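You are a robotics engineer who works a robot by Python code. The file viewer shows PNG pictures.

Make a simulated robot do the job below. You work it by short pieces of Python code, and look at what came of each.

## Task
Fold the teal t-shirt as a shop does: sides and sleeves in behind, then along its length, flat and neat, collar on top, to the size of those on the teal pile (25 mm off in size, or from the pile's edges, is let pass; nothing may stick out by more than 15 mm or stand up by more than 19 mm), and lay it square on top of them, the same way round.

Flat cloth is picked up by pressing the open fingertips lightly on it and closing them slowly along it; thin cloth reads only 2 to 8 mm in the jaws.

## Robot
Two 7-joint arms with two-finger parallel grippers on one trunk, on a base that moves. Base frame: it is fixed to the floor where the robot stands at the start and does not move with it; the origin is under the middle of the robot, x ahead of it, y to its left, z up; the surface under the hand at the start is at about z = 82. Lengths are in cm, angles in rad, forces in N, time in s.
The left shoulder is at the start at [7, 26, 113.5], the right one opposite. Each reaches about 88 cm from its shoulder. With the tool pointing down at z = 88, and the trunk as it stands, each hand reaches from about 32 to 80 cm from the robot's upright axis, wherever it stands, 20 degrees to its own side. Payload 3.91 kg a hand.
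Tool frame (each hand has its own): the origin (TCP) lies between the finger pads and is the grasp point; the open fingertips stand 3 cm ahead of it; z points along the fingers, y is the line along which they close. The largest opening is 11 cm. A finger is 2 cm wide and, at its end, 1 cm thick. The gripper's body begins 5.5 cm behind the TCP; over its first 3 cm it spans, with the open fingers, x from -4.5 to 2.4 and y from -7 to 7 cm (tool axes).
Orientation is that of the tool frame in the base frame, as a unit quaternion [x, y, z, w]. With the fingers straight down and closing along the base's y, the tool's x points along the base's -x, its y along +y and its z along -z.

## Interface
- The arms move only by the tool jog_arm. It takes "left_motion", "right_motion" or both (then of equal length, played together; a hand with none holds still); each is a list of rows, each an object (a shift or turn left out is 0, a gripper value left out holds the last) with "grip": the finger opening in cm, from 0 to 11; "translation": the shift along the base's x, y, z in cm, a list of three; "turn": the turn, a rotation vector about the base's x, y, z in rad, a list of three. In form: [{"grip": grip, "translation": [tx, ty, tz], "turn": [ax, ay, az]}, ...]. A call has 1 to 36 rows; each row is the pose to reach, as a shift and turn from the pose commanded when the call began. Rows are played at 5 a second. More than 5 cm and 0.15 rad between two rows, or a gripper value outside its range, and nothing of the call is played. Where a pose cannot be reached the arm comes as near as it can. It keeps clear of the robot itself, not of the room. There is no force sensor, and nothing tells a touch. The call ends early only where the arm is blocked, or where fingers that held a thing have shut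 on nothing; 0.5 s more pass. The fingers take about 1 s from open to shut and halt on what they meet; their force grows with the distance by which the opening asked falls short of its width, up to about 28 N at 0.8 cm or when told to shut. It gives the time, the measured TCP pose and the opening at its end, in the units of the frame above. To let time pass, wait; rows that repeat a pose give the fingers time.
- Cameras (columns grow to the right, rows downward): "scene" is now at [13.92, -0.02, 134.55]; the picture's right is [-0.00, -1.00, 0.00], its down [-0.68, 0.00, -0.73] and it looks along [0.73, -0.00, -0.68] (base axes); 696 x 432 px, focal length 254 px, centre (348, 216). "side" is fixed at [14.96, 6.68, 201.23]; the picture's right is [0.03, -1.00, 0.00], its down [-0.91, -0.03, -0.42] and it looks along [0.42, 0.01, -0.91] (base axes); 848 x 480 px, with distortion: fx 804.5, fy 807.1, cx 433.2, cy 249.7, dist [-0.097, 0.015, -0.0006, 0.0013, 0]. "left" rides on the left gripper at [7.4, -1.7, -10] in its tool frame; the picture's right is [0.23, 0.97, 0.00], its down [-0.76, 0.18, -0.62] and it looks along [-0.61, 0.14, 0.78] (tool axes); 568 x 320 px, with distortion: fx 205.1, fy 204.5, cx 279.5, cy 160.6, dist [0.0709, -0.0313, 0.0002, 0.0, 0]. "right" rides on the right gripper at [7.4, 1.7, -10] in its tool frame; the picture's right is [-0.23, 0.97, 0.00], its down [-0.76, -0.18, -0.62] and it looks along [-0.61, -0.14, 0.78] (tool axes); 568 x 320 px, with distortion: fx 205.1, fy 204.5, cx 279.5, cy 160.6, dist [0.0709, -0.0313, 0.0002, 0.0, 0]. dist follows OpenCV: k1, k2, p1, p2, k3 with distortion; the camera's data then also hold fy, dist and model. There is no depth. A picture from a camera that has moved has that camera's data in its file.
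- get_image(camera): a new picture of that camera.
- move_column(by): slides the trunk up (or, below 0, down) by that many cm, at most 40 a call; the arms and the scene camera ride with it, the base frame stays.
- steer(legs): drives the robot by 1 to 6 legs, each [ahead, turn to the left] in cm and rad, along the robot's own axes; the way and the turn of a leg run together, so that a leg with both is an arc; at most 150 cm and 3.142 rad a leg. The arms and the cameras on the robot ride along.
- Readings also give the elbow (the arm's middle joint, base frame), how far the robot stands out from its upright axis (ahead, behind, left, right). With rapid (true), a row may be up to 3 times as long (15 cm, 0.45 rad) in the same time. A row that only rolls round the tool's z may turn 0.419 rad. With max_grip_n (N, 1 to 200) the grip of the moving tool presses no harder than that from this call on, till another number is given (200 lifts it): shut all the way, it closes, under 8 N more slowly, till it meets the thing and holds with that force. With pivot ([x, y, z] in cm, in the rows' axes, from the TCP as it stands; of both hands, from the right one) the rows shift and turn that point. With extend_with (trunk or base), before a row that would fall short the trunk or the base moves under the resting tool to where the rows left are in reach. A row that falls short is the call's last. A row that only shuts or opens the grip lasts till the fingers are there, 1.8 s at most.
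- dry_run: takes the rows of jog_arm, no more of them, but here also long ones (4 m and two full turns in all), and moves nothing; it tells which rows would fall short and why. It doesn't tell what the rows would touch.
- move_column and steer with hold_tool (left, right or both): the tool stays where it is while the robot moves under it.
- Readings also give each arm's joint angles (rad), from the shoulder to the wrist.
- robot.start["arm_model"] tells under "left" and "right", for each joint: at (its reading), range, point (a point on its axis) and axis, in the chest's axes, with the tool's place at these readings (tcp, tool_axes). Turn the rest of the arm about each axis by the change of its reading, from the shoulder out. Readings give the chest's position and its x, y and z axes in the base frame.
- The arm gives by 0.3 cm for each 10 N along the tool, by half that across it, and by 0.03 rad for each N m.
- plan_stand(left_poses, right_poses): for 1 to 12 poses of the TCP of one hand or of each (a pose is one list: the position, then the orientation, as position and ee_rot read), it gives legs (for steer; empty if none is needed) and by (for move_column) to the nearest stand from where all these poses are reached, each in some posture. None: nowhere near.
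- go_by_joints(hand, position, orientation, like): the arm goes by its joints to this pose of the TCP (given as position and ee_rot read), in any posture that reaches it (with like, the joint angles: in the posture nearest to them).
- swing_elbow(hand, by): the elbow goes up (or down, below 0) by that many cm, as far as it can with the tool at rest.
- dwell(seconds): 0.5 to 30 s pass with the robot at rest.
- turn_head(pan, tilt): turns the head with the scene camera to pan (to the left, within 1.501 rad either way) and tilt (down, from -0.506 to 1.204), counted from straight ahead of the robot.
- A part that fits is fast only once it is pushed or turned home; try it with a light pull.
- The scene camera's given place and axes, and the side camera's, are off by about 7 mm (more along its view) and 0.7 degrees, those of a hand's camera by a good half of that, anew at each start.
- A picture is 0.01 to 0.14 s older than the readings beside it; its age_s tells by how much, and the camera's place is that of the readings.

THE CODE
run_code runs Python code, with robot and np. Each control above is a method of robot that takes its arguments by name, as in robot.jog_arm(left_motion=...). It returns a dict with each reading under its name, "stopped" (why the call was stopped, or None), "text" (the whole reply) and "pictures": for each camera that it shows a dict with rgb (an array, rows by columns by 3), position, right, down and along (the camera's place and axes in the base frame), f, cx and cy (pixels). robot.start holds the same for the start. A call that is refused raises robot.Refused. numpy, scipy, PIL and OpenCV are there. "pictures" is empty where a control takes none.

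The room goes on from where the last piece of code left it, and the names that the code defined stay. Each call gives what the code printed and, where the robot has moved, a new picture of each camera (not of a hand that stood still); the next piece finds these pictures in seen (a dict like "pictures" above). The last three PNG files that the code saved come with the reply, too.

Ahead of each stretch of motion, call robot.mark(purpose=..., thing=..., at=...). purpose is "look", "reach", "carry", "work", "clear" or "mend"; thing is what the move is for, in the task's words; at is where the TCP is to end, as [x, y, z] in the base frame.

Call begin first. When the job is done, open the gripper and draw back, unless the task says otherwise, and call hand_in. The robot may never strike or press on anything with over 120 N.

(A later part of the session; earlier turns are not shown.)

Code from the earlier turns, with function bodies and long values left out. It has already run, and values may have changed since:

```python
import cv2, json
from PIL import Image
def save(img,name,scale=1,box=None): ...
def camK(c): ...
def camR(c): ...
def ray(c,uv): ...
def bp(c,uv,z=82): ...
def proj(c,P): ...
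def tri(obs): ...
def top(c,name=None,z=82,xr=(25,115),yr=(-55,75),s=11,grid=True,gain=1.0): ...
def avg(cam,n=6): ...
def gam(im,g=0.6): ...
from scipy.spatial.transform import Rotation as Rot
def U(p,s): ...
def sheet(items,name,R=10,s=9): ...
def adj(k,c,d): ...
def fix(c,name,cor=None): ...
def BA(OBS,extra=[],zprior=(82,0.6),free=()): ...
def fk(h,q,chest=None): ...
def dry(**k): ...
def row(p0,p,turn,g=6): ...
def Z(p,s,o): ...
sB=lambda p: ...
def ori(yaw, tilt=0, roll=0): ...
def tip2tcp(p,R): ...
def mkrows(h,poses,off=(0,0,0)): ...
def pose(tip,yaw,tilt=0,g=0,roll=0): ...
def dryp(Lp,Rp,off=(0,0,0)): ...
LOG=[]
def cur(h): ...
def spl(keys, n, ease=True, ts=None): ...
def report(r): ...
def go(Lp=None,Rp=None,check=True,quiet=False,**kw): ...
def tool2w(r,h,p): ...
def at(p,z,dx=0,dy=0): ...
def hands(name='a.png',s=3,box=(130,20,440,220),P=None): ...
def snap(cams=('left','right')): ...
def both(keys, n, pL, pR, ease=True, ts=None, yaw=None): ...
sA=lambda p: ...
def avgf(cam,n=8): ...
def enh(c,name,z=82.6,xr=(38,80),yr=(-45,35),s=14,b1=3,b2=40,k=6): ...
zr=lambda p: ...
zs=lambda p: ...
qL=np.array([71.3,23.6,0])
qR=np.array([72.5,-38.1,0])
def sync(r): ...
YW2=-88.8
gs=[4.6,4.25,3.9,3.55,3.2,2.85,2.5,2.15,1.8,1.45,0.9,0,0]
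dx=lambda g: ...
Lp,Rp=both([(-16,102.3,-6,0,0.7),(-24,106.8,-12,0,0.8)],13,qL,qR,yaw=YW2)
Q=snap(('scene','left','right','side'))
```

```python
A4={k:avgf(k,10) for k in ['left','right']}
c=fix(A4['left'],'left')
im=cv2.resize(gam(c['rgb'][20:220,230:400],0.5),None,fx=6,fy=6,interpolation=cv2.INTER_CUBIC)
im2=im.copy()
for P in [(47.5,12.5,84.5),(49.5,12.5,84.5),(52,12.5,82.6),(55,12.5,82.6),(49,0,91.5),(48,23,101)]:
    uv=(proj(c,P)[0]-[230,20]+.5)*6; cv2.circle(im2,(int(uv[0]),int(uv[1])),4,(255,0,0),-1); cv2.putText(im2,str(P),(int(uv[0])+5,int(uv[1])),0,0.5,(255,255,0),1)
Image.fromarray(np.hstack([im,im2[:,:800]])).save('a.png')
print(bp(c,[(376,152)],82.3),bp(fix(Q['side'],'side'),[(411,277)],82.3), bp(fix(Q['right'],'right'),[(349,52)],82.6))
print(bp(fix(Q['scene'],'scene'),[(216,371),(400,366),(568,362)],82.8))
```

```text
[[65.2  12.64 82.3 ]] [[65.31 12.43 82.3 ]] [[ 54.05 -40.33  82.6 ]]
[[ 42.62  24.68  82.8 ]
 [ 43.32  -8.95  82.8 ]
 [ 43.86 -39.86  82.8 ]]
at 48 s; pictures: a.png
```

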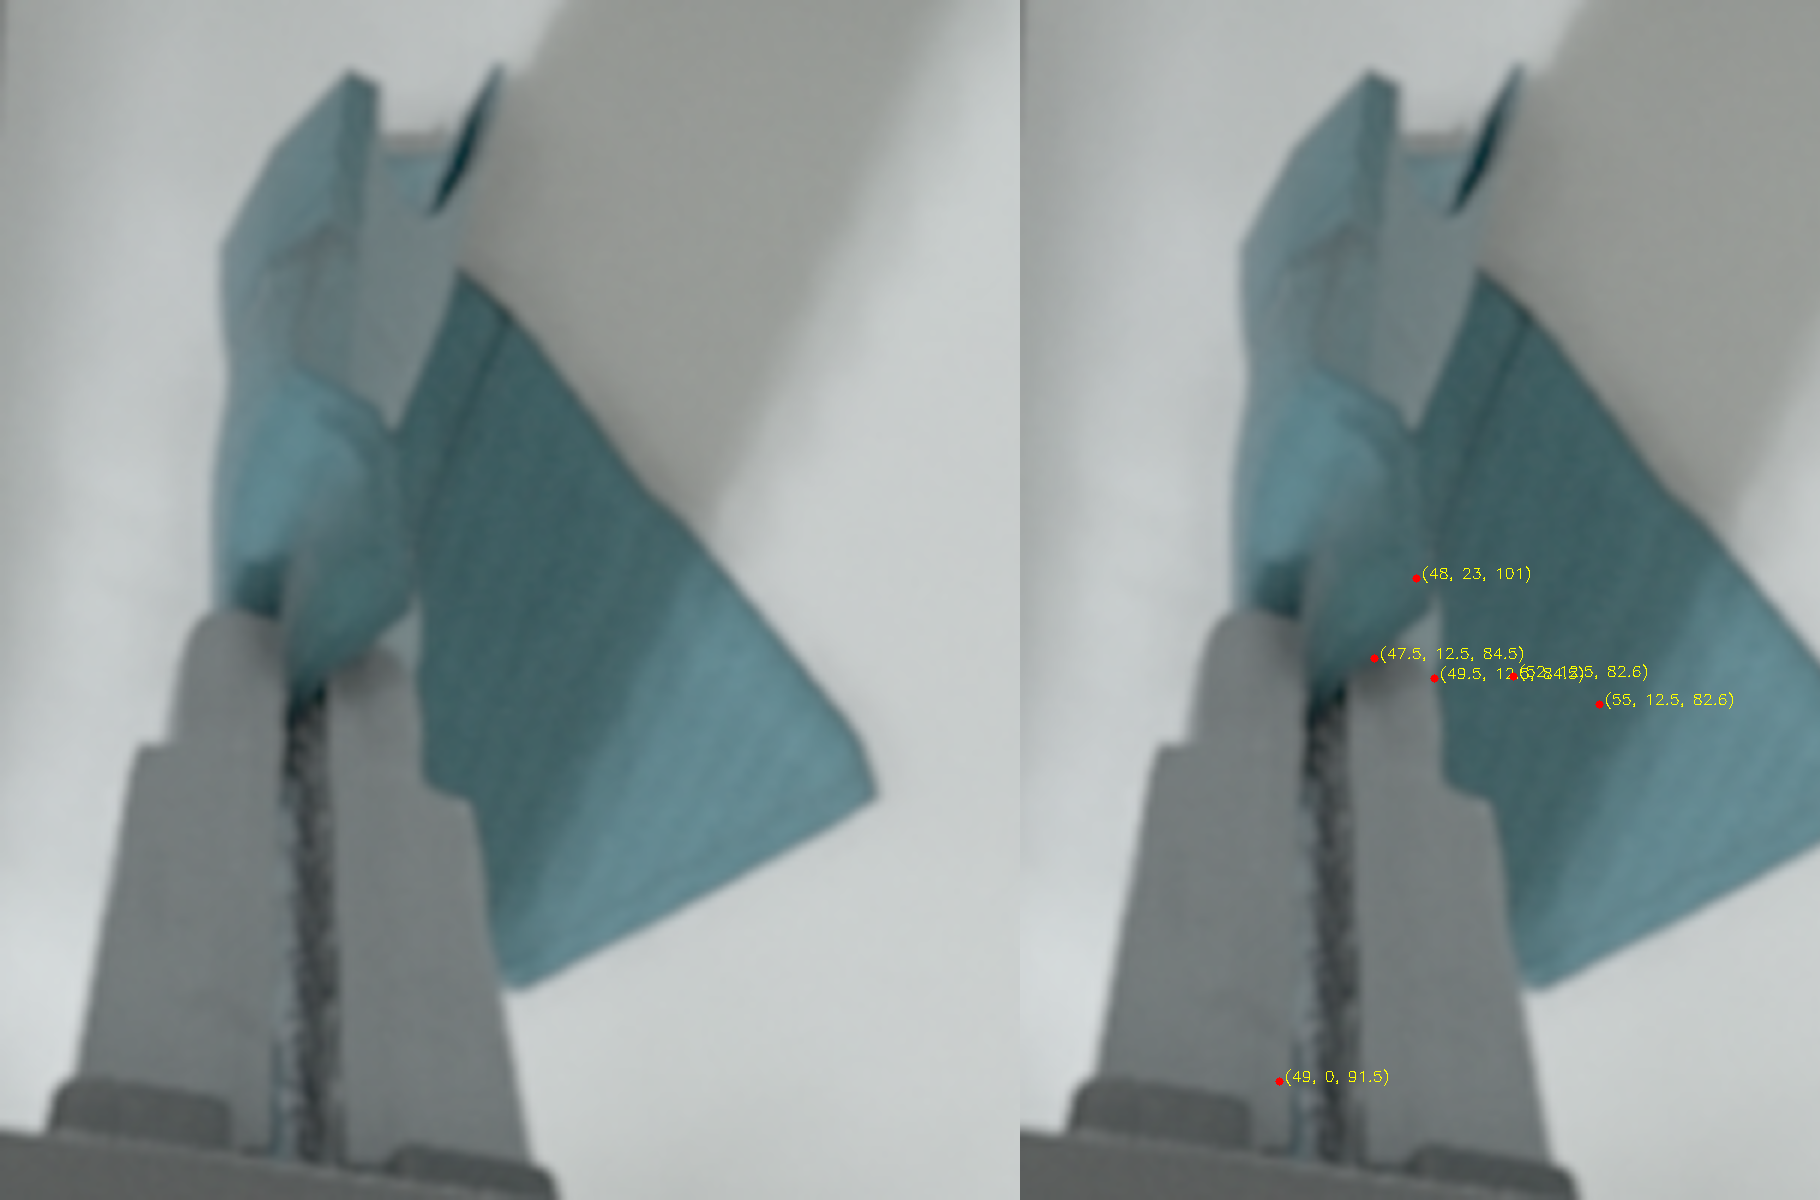

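```python
Lp,Rp=both([(-26.4,106.7,-12,0,0.8),(-26.2,105.5,-12,0,0.8),(-23.2,103.6,-12,0,0.8),(-19.2,100.6,-12,0,0.8)],15,qL,qR,yaw=YW2,ts=[0,3.5,5.5,9,13.5])
robot.mark(purpose='work',thing='teal t-shirt, fold the far side and sleeve in behind',at=[float(v) for v in Lp[-1][0]])
r=go(Lp,Rp)
Q=snap(('scene','left','right','side'))
A4={k:avgf(k,6) for k in ['left','right']}
hands('b.png',P=A4,box=(190,0,410,220),s=4)
```

```text
t 51.6 stopped None
left tcp [ 52.78  24.05 103.5 ] tip [ 52.16  24.04 100.56] err [ 0.06  0.05 -0.03] rot [-0.11 -0.14  0.12] g 0.37 q [2.311, 0.614, -2.011, 2.204, -1.234, 0.691, 1.559] elbow [46.0, 45.6, 134.4]
right tcp [ 54.01 -38.51 103.48] tip [ 53.39 -38.5  100.55] err [ 0.09 -0.01 -0.05] rot [0.21 0.02 0.08] g 0.44 q [2.524, 0.812, -2.421, 2.068, -1.34, 0.674, -2.159] elbow [39.1, -52.0, 134.5]
base [14.26, -0.08, -0.001] chest [14.17, 0.02, 113.44] out [50.0, 28.0, 53.0, 60.0]
at 52 s; pictures: scene, right, left, side, b.png
```

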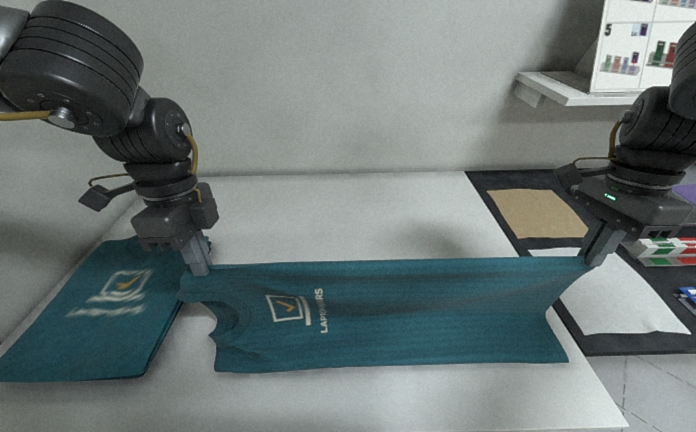

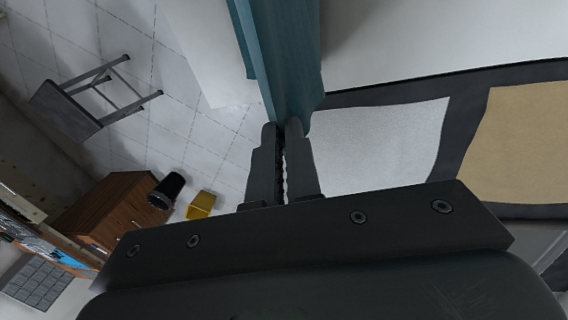

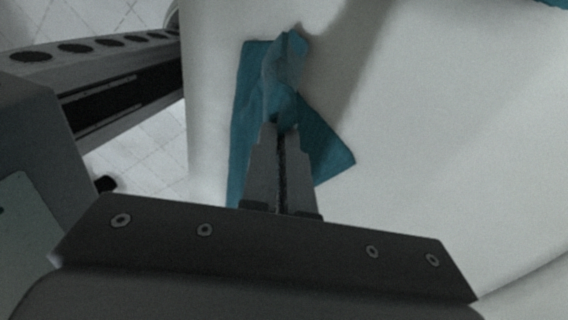

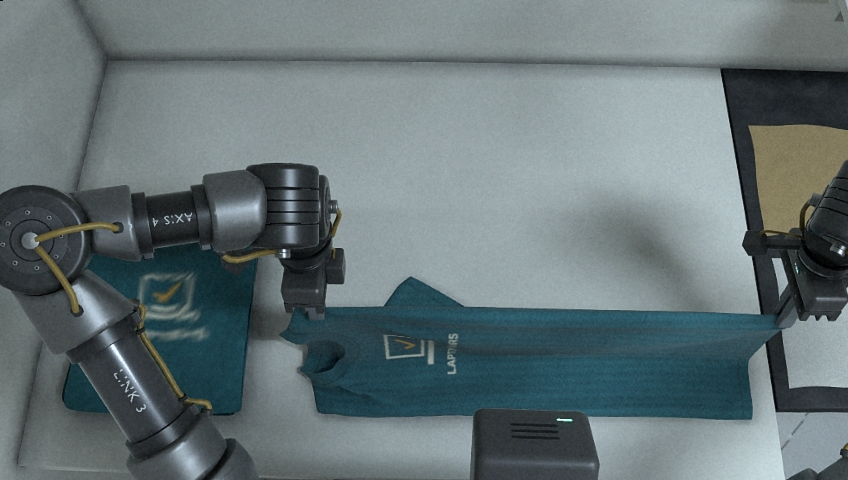

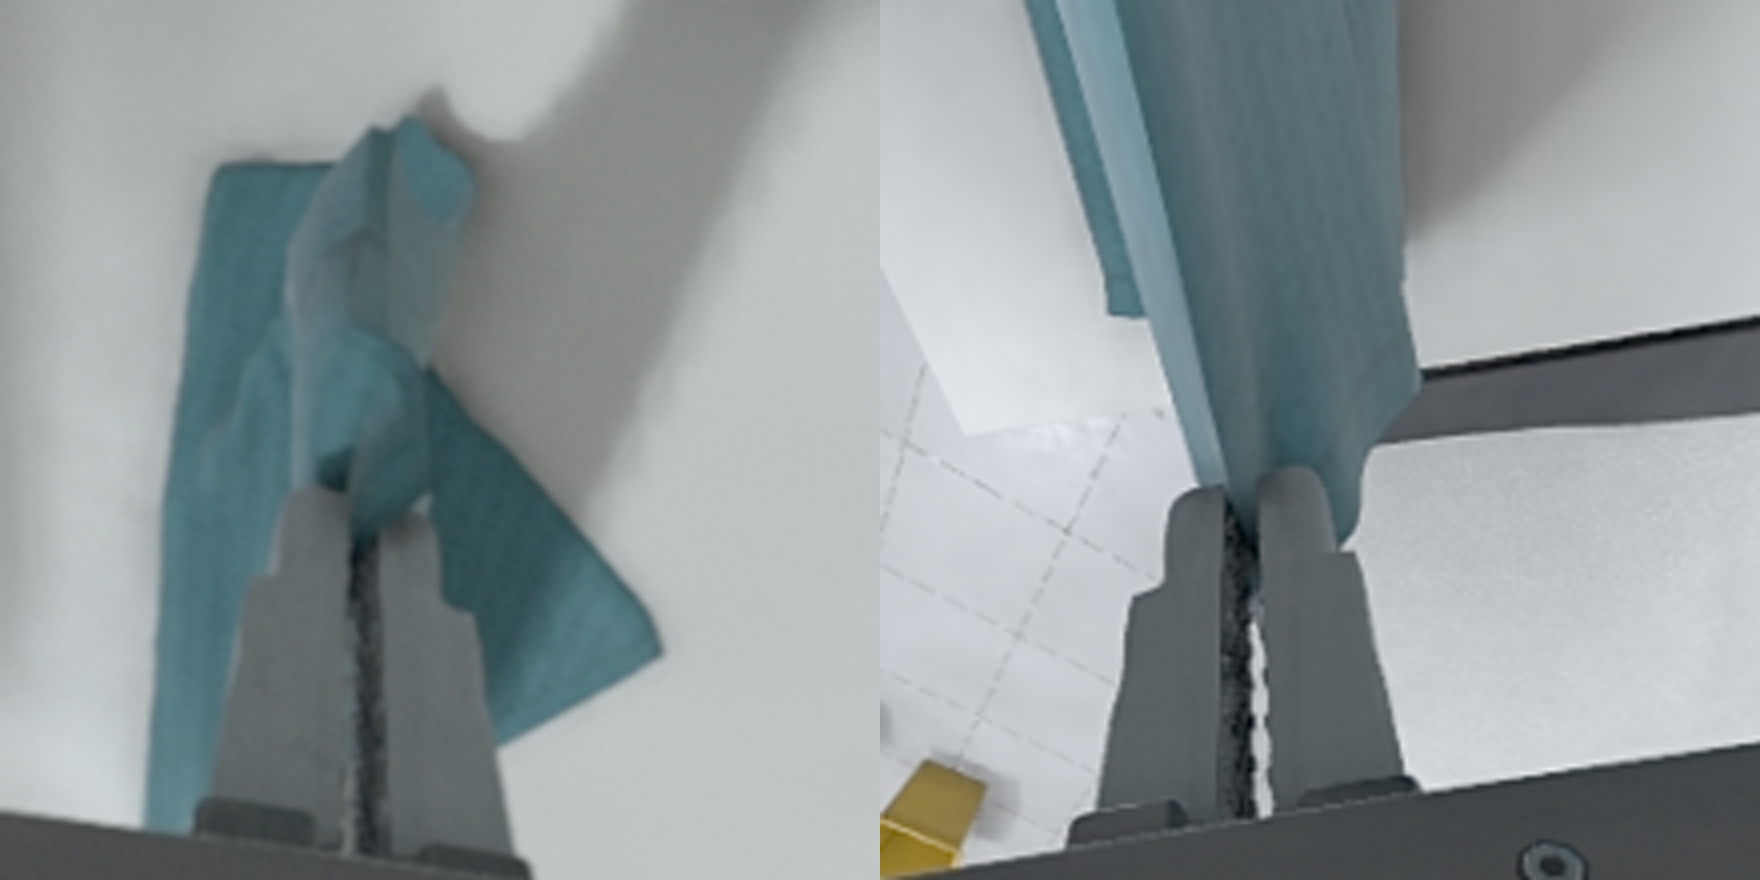

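```python
Lp,Rp=both([(-14.8,96.2,-14,0,0.8),(-11.8,91.9,-16,0,0.8),(-7.3,88.9,-18,0,0.7)],13,qL,qR,yaw=YW2)
robot.mark(purpose='work',thing='teal t-shirt, fold the far side and sleeve in behind',at=[float(v) for v in Lp[-1][0]])
r=go(Lp,Rp)
Q=snap(('scene','left','right','side'))
save(gam(Q['scene']['rgb']),'a.png',4,(180,190,620,390)); hands('b.png',P=Q,box=(130,0,440,220))
```

```text
t 55.2 stopped None
left tcp [65.01 23.86 91.71] tip [64.08 23.87 88.86] err [ 0.08 -0.09 -0.04] rot [0.31 0.07 0.06] g 0.37 q [1.99, 0.38, -2.232, 1.609, -1.211, 0.656, 1.14] elbow [54.8, 37.9, 126.4]
right tcp [ 66.14 -38.43  91.71] tip [ 65.23 -38.44  88.85] err [ 0.01  0.02 -0.04] rot [-0.19 -0.28 -0.02] g 0.44 q [2.053, 0.559, -2.456, 1.48, -1.243, 0.677, -2.423] elbow [51.7, -44.3, 126.7]
base [14.26, -0.08, -0.001] chest [14.18, -0.03, 113.47] out [64.0, 28.0, 46.0, 53.0]
at 56 s; pictures: scene, right, left, side, a.png, b.png
```

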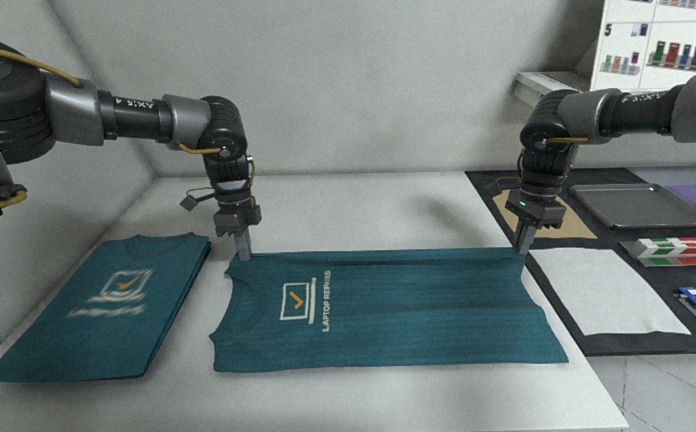

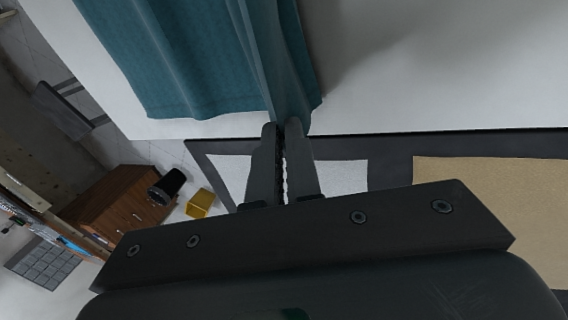

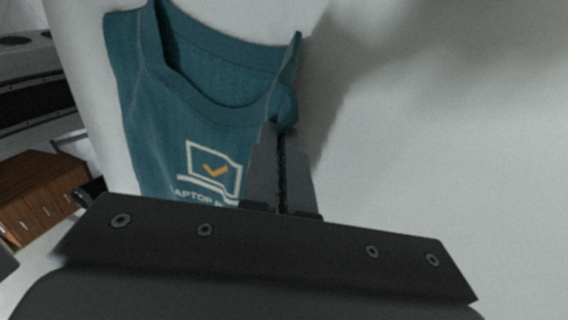

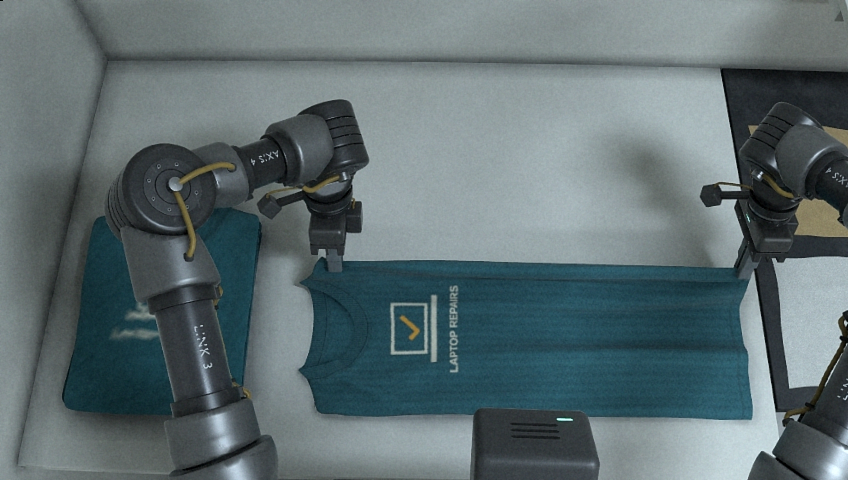

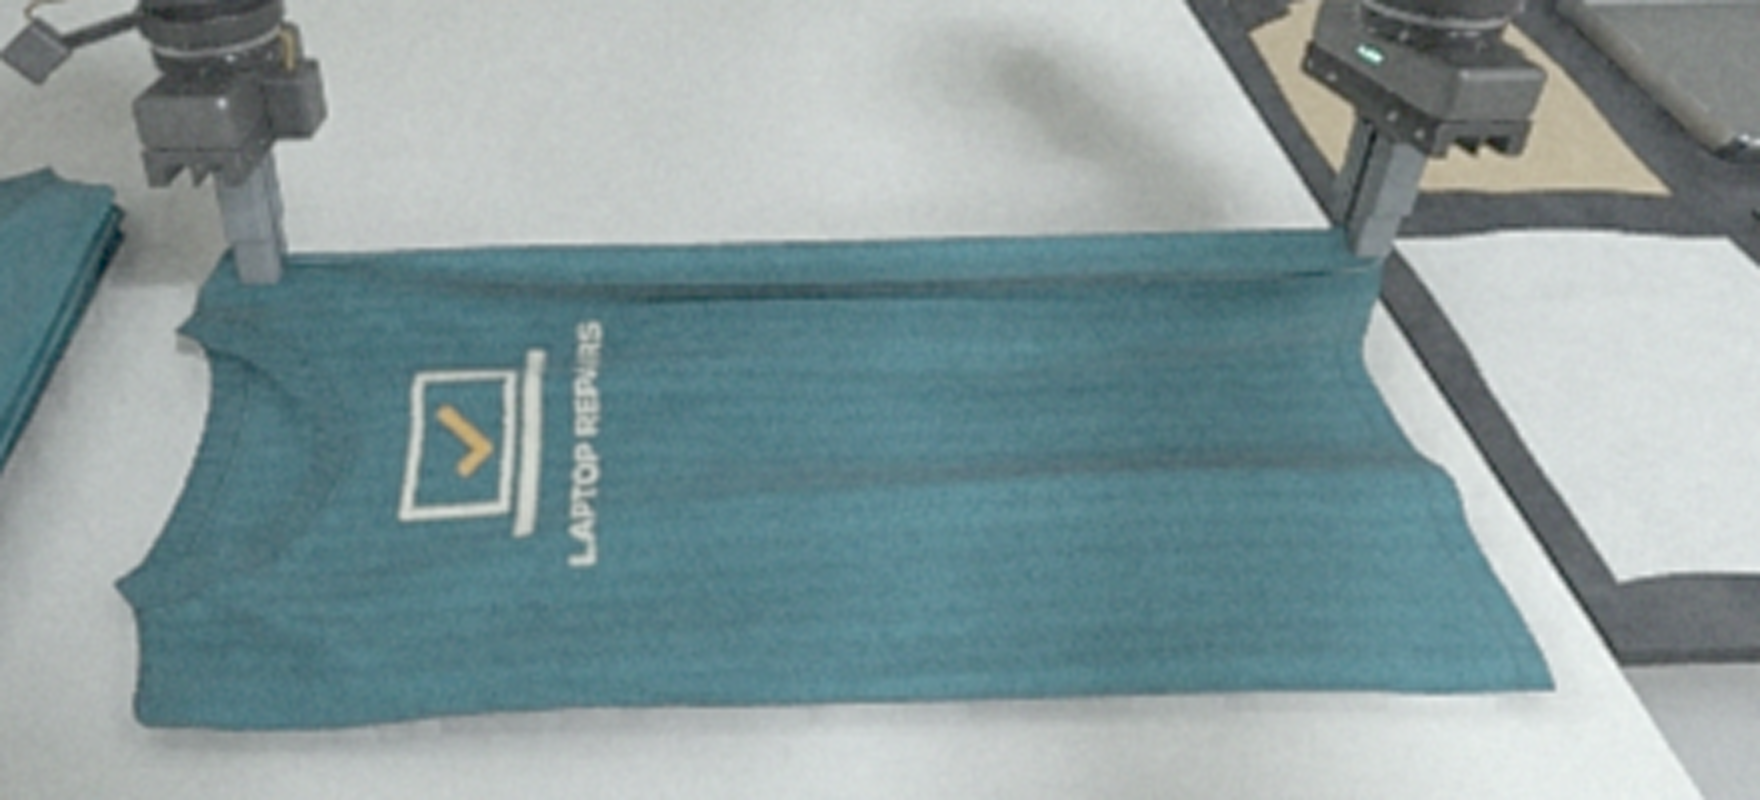

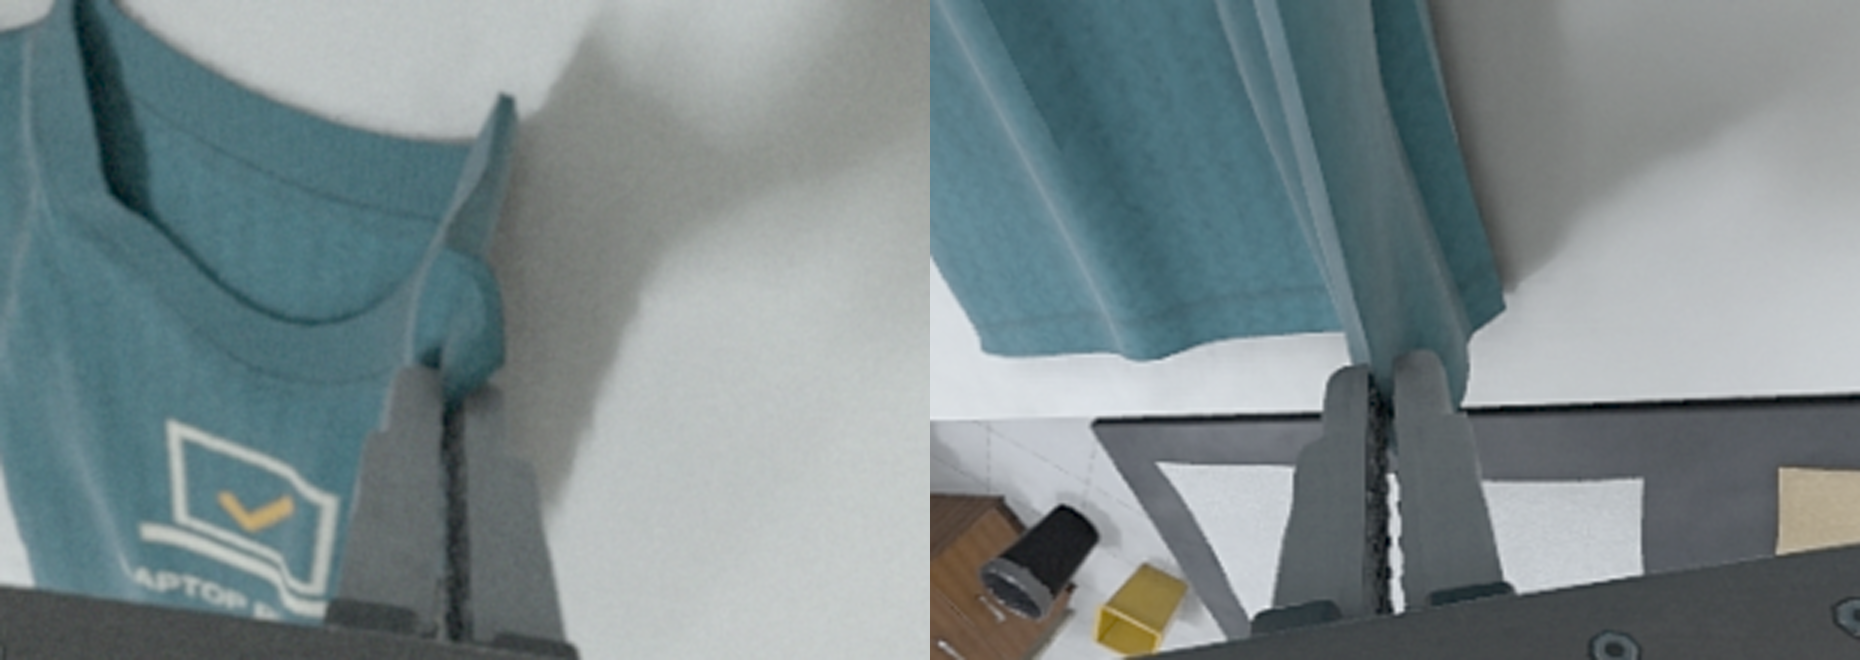

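```python
A4={k:avgf(k,8) for k in ['right','side']}
c=fix(A4['right'],'right')
save(gam(c['rgb'],0.5),'a.png',8,(220,0,360,150))
for uv in [(322,103),(321,97),(310,111),(309,133),(305,135),(297,0),(280,0)]:
    print(uv,[bp(c,[uv],z)[0].round(1).tolist() for z in (82.3,83.5,85,87,89)])
save(gam(A4['side']['rgb']),'b.png',6,(600,220,800,320))
```

```text
(322, 103) [[67.0, -39.7, 82.3], [67.3, -39.2, 83.5], [67.6, -38.4, 85.0], [68.0, -37.5, 87.0], [68.4, -36.5, 89.0]]
(321, 97) [[67.0, -39.1, 82.3], [67.2, -38.6, 83.5], [67.5, -37.9, 85.0], [67.9, -37.0, 87.0], [68.3, -36.2, 89.0]]
(310, 111) [[65.7, -40.5, 82.3], [66.1, -39.9, 83.5], [66.5, -39.1, 85.0], [67.0, -38.1, 87.0], [67.6, -37.0, 89.0]]
(309, 133) [[65.3, -43.1, 82.3], [65.7, -42.3, 83.5], [66.1, -41.4, 85.0], [66.7, -40.0, 87.0], [67.3, -38.7, 89.0]]
(305, 135) [[64.8, -43.4, 82.3], [65.2, -42.6, 83.5], [65.7, -41.6, 85.0], [66.3, -40.2, 87.0], [67.0, -38.9, 89.0]]
(297, 0) [[65.9, -31.7, 82.3], [66.2, -31.6, 83.5], [66.6, -31.5, 85.0], [67.1, -31.5, 87.0], [67.6, -31.4, 89.0]]
(280, 0) [[64.6, -31.4, 82.3], [65.0, -31.4, 83.5], [65.5, -31.3, 85.0], [66.2, -31.3, 87.0], [66.8, -31.2, 89.0]]
at 56 s; pictures: a.png, b.png
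```

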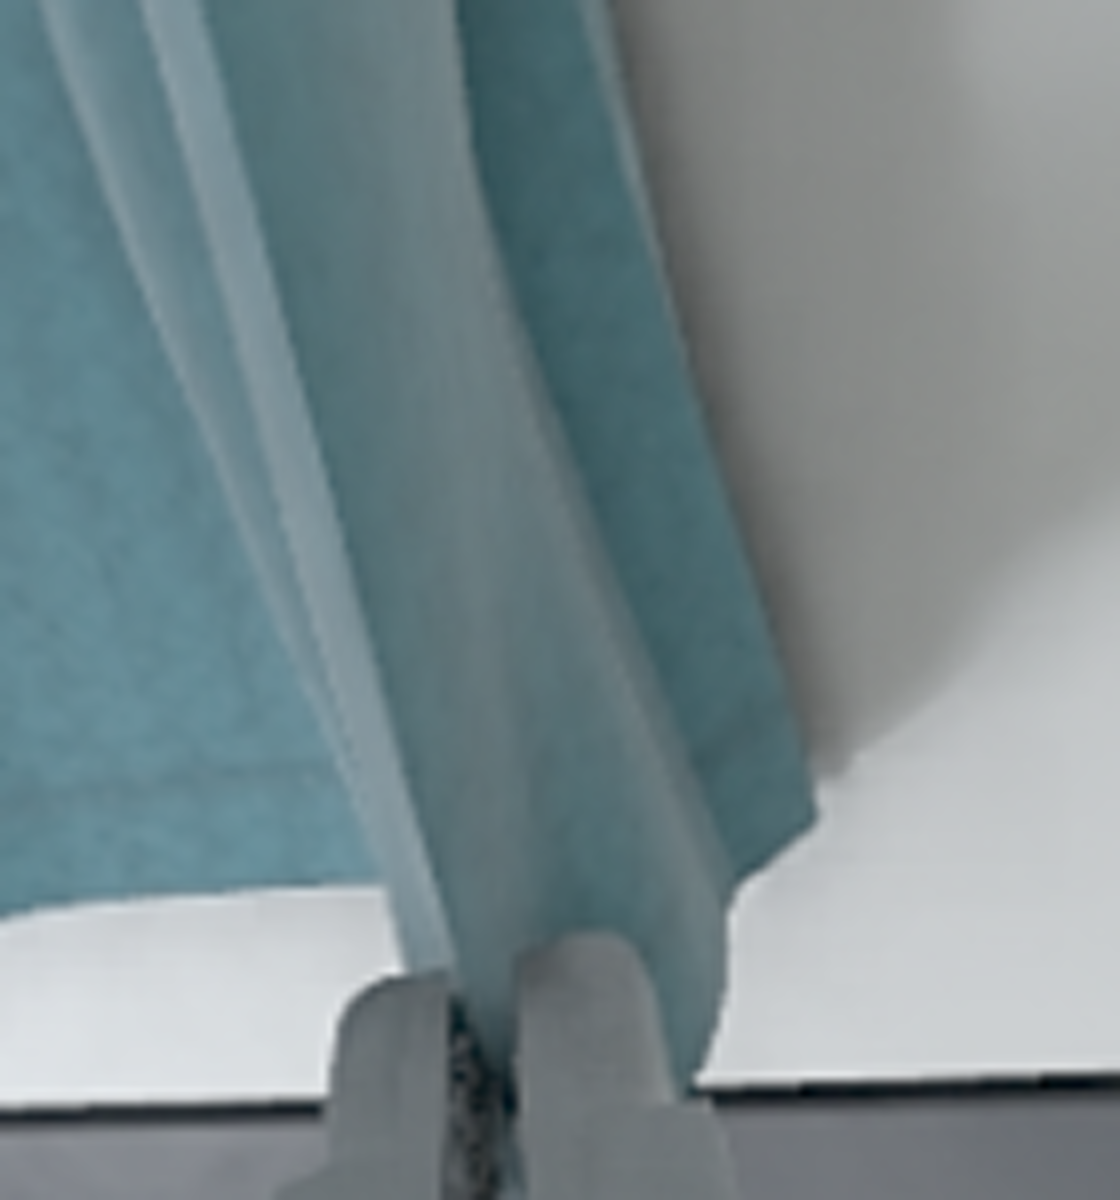

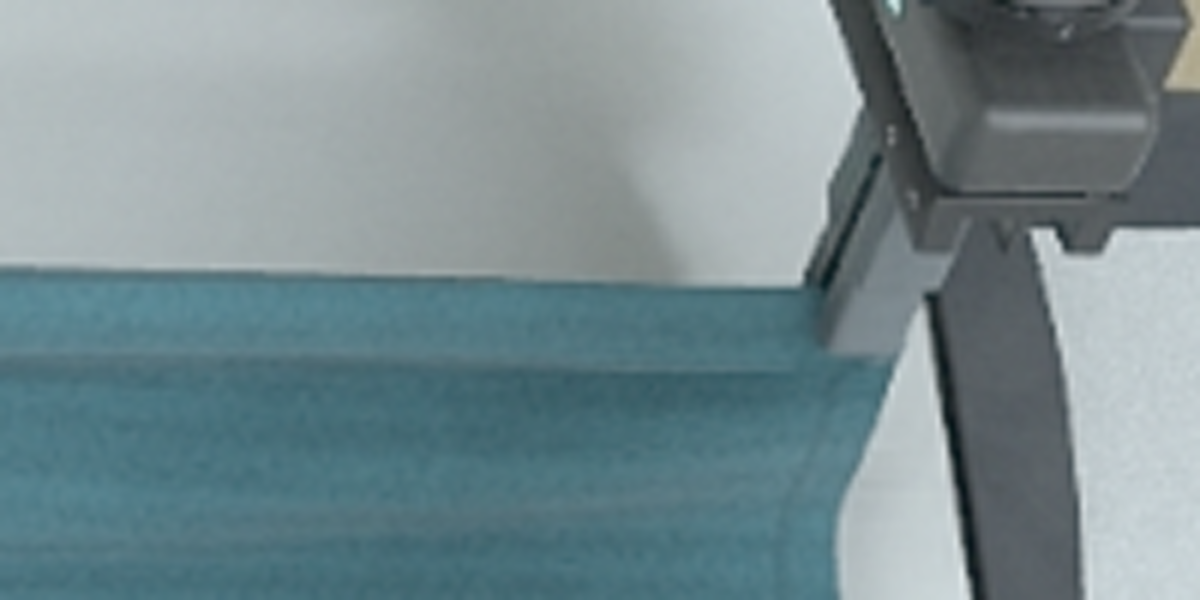

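```python
for i,r_ in enumerate(LOG): print(i,r_['t'],r_['right_position'],list(r_['pictures'].keys()))
ims=[]
for i in (-4,-3,-2,-1):
    r_=LOG[i]; c=fix(r_['pictures']['right'],'right'); ims.append(cv2.resize(gam(c['rgb'][0:160,220:350],0.5),None,fx=3.5,fy=3.5,interpolation=cv2.INTER_CUBIC))
Image.fromarray(np.hstack(ims)).save('a.png')
def along(r_,h,uv,ds):
    c=fix(r_['pictures'][h],h); tip=tool2w(r_,h,[0,0,3]); d=ray(c,[uv])[0]; d/=np.linalg.norm(d)
    for t in ds: p=c['position']+d*t; print('  ',(p-tip).round(1),round(np.linalg.norm((p-tip)[[0,2]]),1))
for i,uv in ((-4,(311,103)),(-3,(322,99)),(-2,(325,95)),(-1,(322,102))):
    print(i,uv); along(LOG[i],'right',uv,(20,22,24))
```

```text
0 4.3 [56.92, -38.71, 87.49] []
1 5.6 [56.67, -38.54, 85.25] []
2 14.1 [56.69, -38.43, 85.27] []
3 16.7 [62.14, -38.72, 98.93] []
4 20.4 [73.57, -38.63, 111.78] []
5 24.0 [65.52, -38.65, 103.24] []
6 27.4 [52.0, -38.69, 91.39] []
7 30.3 [44.93, -38.69, 86.15] []
8 32.7 [45.81, -38.71, 93.25] []
9 37.8 [72.57, -38.08, 85.26] []
10 40.7 [70.35, -38.08, 85.26] []
11 43.5 [62.61, -38.28, 97.94] []
12 47.2 [49.14, -38.52, 109.69] []
13 51.6 [54.01, -38.51, 103.48] []
14 55.2 [66.14, -38.43, 91.71] []
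Traceback (most recent call last):
  File "code33", line 5, in <module>
    r_=LOG[i]; c=fix(r_['pictures']['right'],'right'); ims.append(cv2.resize(gam(c['rgb'][0:160,220:350],0.5),None,fx=3.5,fy=3.5,interpolation=cv2.INTER_CUBIC))
                     ~~~~~~~~~~~~~~^^^^^^^^^
KeyError: 'right'
at 56 s; pictures: none, as the robot has not moved
```

```python
def cam_at(r_,h,ref,rref):
    c=fix(ref,h); Ra=Rot.from_quat(rref[h+'_ee_rot']); Rb=Rot.from_quat(r_[h+'_ee_rot']); D=Rb*Ra.inv()
    d=dict(c); d['position']=np.array(r_[h+'_position'])+D.apply(c['position']-np.array(rref[h+'_position']))
    for k in ['right','down','along']: d[k]=D.apply(c[k])
    return d
def along(r_,h,uv,ds):
    c=cam_at(r_,h,Q[h],LOG[14]); tip=tool2w(r_,h,[0,0,3]); d=ray(c,[uv])[0]; d/=np.linalg.norm(d)
    for t in ds: p=c['position']+d*t; print('  ',(p-tip).round(1),round(np.linalg.norm((p-tip)[[0,2]]),1))
for i,uv in ((11,(311,103)),(12,(322,99)),(13,(325,95)),(14,(322,102)),(4,(246,125))):
    print(i,uv); along(LOG[i],'right',uv,(19,21,23))
for t in (-30,-40,-50):
  for x,z in ((-8,92),(-14,92),(-6,89)):
    print(t,x,z); dryp([pose(at(qL,z,x),YW2,t,0)],[pose(at(qR,z,x),YW2,t,0)])
```

```text
11 (311, 103)
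   [ 2.4 -0.2 -4.1] 4.7
   [ 2.5 -1.  -5.9] 6.4
   [ 2.5 -1.9 -7.7] 8.1
12 (322, 99)
   [ 2.6 -0.1 -4.6] 5.3
   [ 2.5 -0.9 -6.4] 6.9
   [ 2.3 -1.7 -8.3] 8.6
13 (325, 95)
   [ 2.9  0.2 -4.7] 5.6
   [ 2.8 -0.6 -6.6] 7.1
   [ 2.6 -1.4 -8.4] 8.8
14 (322, 102)
   [ 2.2 -0.3 -4.7] 5.2
   [ 1.8 -1.2 -6.5] 6.8
   [ 1.4 -2.  -8.3] 8.4
4 (246, 125)
   [-2.  -0.6 -4.1] 4.6
   [-1.8 -1.5 -5.9] 6.2
   [-1.7 -2.4 -7.7] 7.9
-30 -8 92
right hand would fall short: row 1 (row 1: joint 3, 5 at its end (1 is at the shoulder); short by 0.4 cm and 0.035 rad; another posture of the arm reaches the last pose; with extend_with the robot looks for a place from which the rows are in reach)
-30 -14 92
every row is in reach
-30 -6 89
right hand would fall short: row 1 (row 1: joint 3, 5 at its end (1 is at the shoulder); short by 0.4 cm and 0.035 rad; another posture of the arm reaches the last pose; with extend_with the robot looks for a place from which the rows are in reach)
-40 -8 92
left hand would fall short: row 1 (row 1: joint 3, 5 at its end (1 is at the shoulder); short by 0.3 cm and 0.035 rad; the last pose is in reach with the trunk moved by 10.0 cm; with extend_with the robot looks for a place from which the rows are in reach)
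right hand would fall short: row 1 (row 1: joint 3, 5 at its end (1 is at the shoulder); short by 1.3 cm and 0.192 rad; the last pose is in reach with the trunk moved by -20.0 cm; with extend_with the robot looks for a place from which the rows are in reach)
-40 -14 92
right hand would fall short: row 1 (row 1: joint 3, 5 at its end (1 is at the shoulder); short by 1.5 cm and 0.105 rad; another posture of the arm reaches the last pose; with extend_with the robot looks for a place from which the rows are in reach)
-40 -6 89
left hand would fall short: row 1 (row 1: joint 3, 5 at its end (1 is at the shoulder); short by 0.5 cm and 0.087 rad; the last pose is in reach with the trunk moved by 25.0 cm; with extend_with the robot looks for a place from which the rows are in reach)
right hand would fall short: row 1 (row 1: joint 3, 5 at its end (1 is at the shoulder); short by 1.3 cm and 0.192 rad; the last pose is in reach with the trunk moved by -20.0 cm; with extend_with the robot looks for a place from which the rows are in reach)
-50 -8 92
left hand would fall short: row 1 (row 1: joint 3, 5 at its end (1 is at the shoulder); short by 0.9 cm and 0.209 rad; no clear posture reaches the last pose from here; it does with the base 10.0 cm ahead and 0.0 to the left; it does with the tool turned by [0.0, -0.262, 0.0] rad about the base axes; with extend_with the robot looks for a place from which the rows are in reach)
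right hand would fall short: row 1 (row 1: joint 3, 5 at its end (1 is at the shoulder); short by 1.5 cm and 0.367 rad; the last pose is in reach with the trunk moved by -10.0 cm; with extend_with the robot looks for a place from which the rows are in reach)
-50 -14 92
right hand would fall short: row 1 (row 1: joint 3, 5 at its end (1 is at the shoulder); short by 3.0 cm and 0.297 rad; the last pose is in reach with the trunk moved by -15.0 cm; with extend_with the robot looks for a place from which the rows are in reach)
-50 -6 89
left hand would fall short: row 1 (row 1: joint 3, 5 at its end (1 is at the shoulder); short by 1.2 cm and 0.244 rad; no clear posture reaches the last pose from here; it does with the base 10.0 cm ahead and 0.0 to the left; it does with the tool turned by [0.0, -0.524, 0.0] rad about the base axes; with extend_with the robot looks for a place from which the rows are in reach)
right hand would fall short: row 1 (row 1: joint 3, 5 at its end (1 is at the shoulder); short by 1.9 cm and 0.367 rad; no clear posture reaches the last pose from here; it does with the base 10.0 cm ahead and 0.0 to the left; it does with the tool turned by [-0.175, 0.0, 0.192] rad about the base axes; with extend_with the robot looks for a place from which the rows are in reach)
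at 56 s; pictures: scene, side
```

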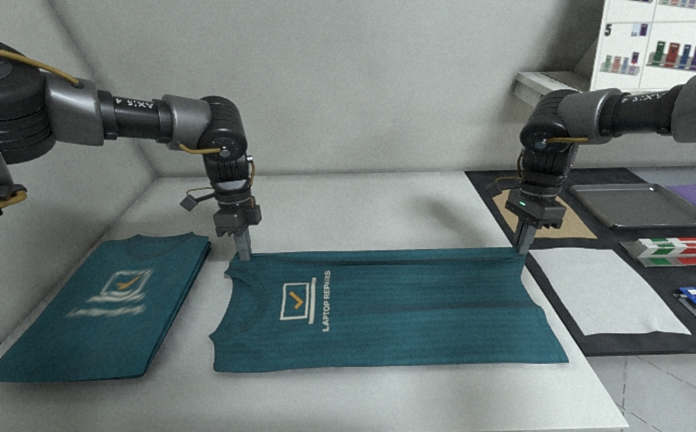

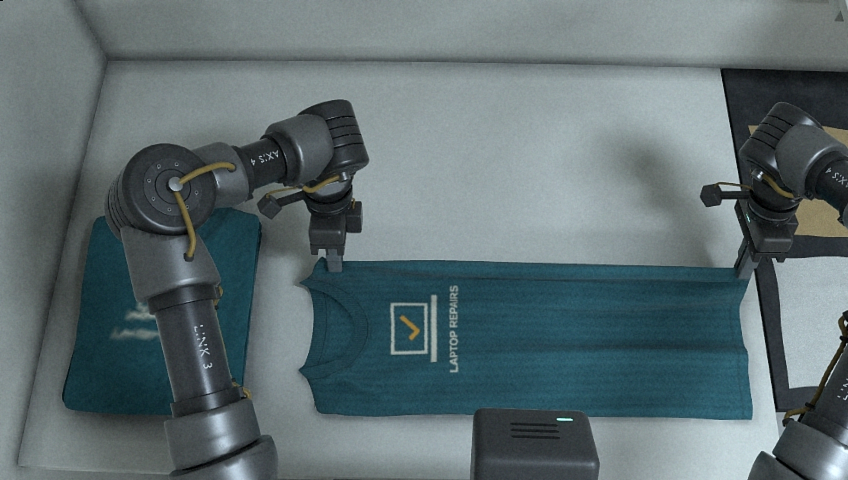

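```python
Lp,Rp=both([(-9.6,92.0,-21,0,0.8),(-13,93.2,-25,0,0.8),(-14.2,92.3,-27,0,0.8),(-14.0,90.5,-28,0,0.8)],15,qL,qR,yaw=YW2,ts=[0,4,7.5,9.5,12])
robot.mark(purpose='mend',thing='teal t-shirt, land the far side edge further in',at=[float(v) for v in Lp[-1][0]])
r=go(Lp,Rp)
Q=snap(('scene','left','right','side'))
A4={k:avgf(k,6) for k in ['left','right']}
hands('b.png',P=A4,box=(190,0,410,200),s=4)
```

```text
t 59.0 stopped None
left tcp [58.73 23.97 93.12] tip [57.33 23.97 90.47] err [ 0.02 -0.03 -0.03] rot [ 0.07 -0.16  0.12] g 0.37 q [2.011, 0.433, -2.197, 1.766, -1.258, 0.77, 1.208] elbow [53.9, 39.7, 126.8]
right tcp [ 60.   -38.48  93.11] tip [ 58.6  -38.47  90.46] err [ 0.09  0.02 -0.04] rot [ 0.11 -0.08 -0.06] g 0.44 q [2.093, 0.592, -2.47, 1.613, -1.353, 0.773, -2.429] elbow [50.6, -45.4, 127.5]
base [14.26, -0.08, -0.001] chest [14.19, 0.01, 113.35] out [61.0, 28.0, 47.0, 54.0]
at 60 s; pictures: scene, right, left, side, b.png
```

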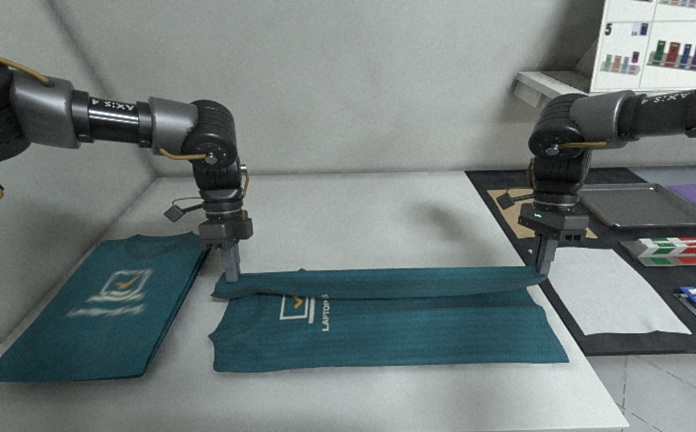

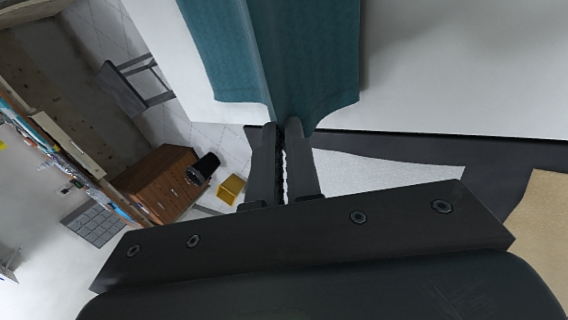

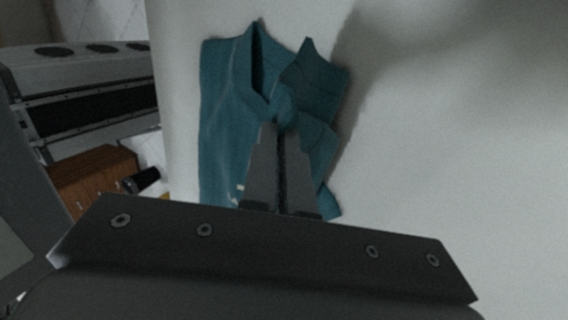

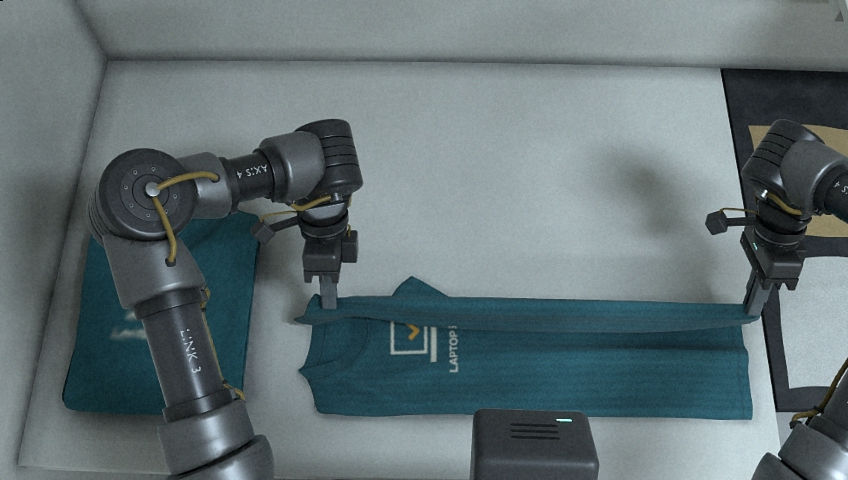

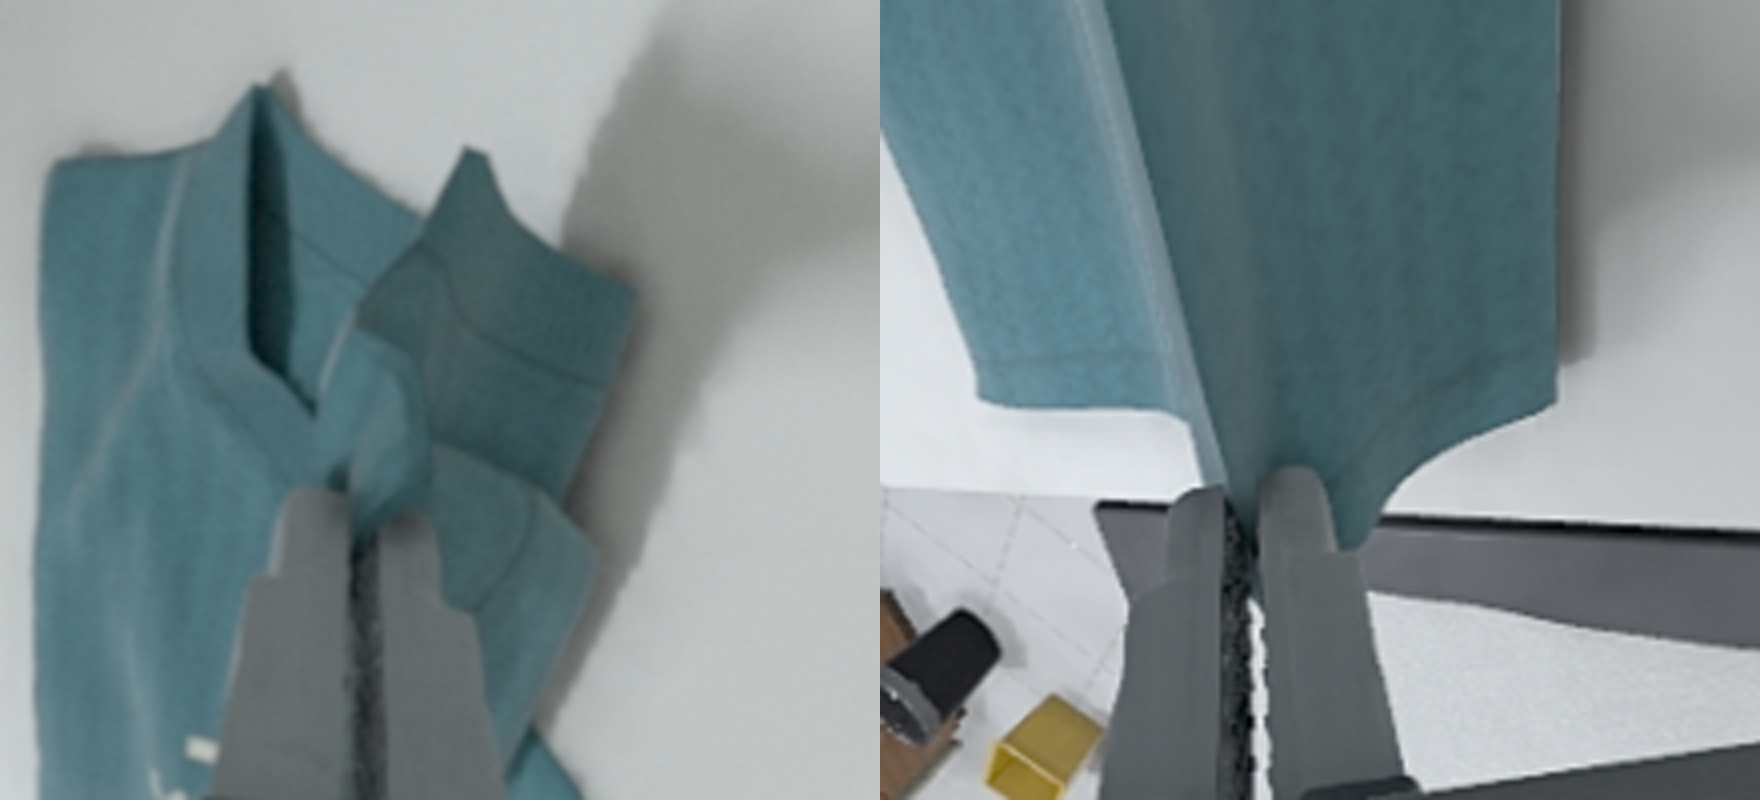

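```python
def along2(c,r_,h,uv,ds):
    tip=tool2w(r_,h,[0,0,3]); d=ray(c,[uv])[0]; d/=np.linalg.norm(d)
    for t in ds: p=c['position']+d*t; print('  ',p.round(1),(p-tip).round(1),round(np.linalg.norm((p-tip)[[0,2]]),1))
c=fix(A4['right'],'right')
along2(c,r,'right',(359,100),(17,18,19,20,21,22))
print(bp(c,[(366,90),(367,40),(359,5)],82.1))
c=fix(A4['left'],'left'); along2(c,r,'left',(349,73),(17,18,19,20,21,22)); along2(c,r,'left',(339,139),(19,20,21,22,23))
```

```text
[ 63.1 -38.2  86.5] [ 4.5  0.3 -4. ] 6.0
   [ 62.9 -38.6  85.6] [ 4.3 -0.1 -4.9] 6.5
   [ 62.7 -39.   84.7] [ 4.1 -0.5 -5.7] 7.1
   [ 62.5 -39.4  83.8] [ 4.  -1.  -6.6] 7.7
   [ 62.4 -39.9  82.9] [ 3.8 -1.4 -7.5] 8.4
   [ 62.2 -40.3  82. ] [ 3.6 -1.8 -8.4] 9.2
[[ 62.78 -39.32  82.1 ]
 [ 62.65 -35.31  82.1 ]
 [ 61.99 -32.98  82.1 ]]
   [59.5 28.3 86.1] [ 2.2  4.4 -4.4] 4.9
   [59.4 28.2 85.1] [ 2.   4.2 -5.4] 5.8
   [59.2 28.  84.1] [ 1.9  4.  -6.4] 6.7
   [59.1 27.8 83.1] [ 1.8  3.8 -7.3] 7.6
   [59.  27.6 82.1] [ 1.7  3.6 -8.3] 8.5
   [58.9 27.4 81.2] [ 1.6  3.5 -9.3] 9.4
   [61.  23.1 85.5] [ 3.7 -0.8 -4.9] 6.2
   [61.  22.7 84.6] [ 3.7 -1.3 -5.8] 6.9
   [61.  22.3 83.7] [ 3.7 -1.7 -6.7] 7.7
   [61.  21.8 82.8] [ 3.6 -2.1 -7.6] 8.5
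   [60.9 21.4 81.9] [ 3.6 -2.6 -8.5] 9.3
at 60 s; pictures: none, as the robot has not moved
```

```python
ks=[(-5.3,88.1,-24,0,0.7),(-2.4,85.0,-21,0,0.6),(-2.4,85.0,-21,0,0.6)]
Lp=[pose(at(qL,z,dx,sp/2),YW2,t,g) for dx,z,t,g,sp in ks]; Rp=[pose(at(qR,z,dx,-sp/2),YW2,t,g) for dx,z,t,g,sp in ks]
robot.mark(purpose='work',thing='teal t-shirt, fold the far side and sleeve in behind',at=[float(v) for v in Lp[-1][0]])
r=go(Lp,Rp,rapid=True)
Q=snap(('scene','left','right','side'))
A4={k:avgf(k,6) for k in ['left','right']}
hands('b.png',P=A4,box=(150,0,370,200),s=4)
top(fix(Q['side'],'side'),'a.png',z=82.8,xr=(35,85),yr=(-48,40),s=18,gain=1.5);
```

```text
t 60.8 stopped None
left tcp [70.07 23.94 87.74] tip [68.99 23.95 84.94] err [ 0.09  0.04 -0.06] rot [ 0.07  0.03 -0.22] g 0.37 q [1.885, 0.216, -2.398, 1.255, -1.169, 0.82, 0.941] elbow [57.4, 32.2, 122.8]
right tcp [ 71.25 -38.38  87.74] tip [ 70.17 -38.38  84.94] err [ 0.07  0.02 -0.06] rot [0.14 0.02 0.17] g 0.44 q [1.857, 0.365, -2.555, 1.045, -1.279, 0.869, -2.662] elbow [56.5, -37.8, 121.2]
base [14.25, -0.08, -0.001] chest [14.18, 0.04, 113.48] out [70.0, 28.0, 40.0, 46.0]
at 61 s; pictures: scene, right, left, side, b.png, a.png
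```

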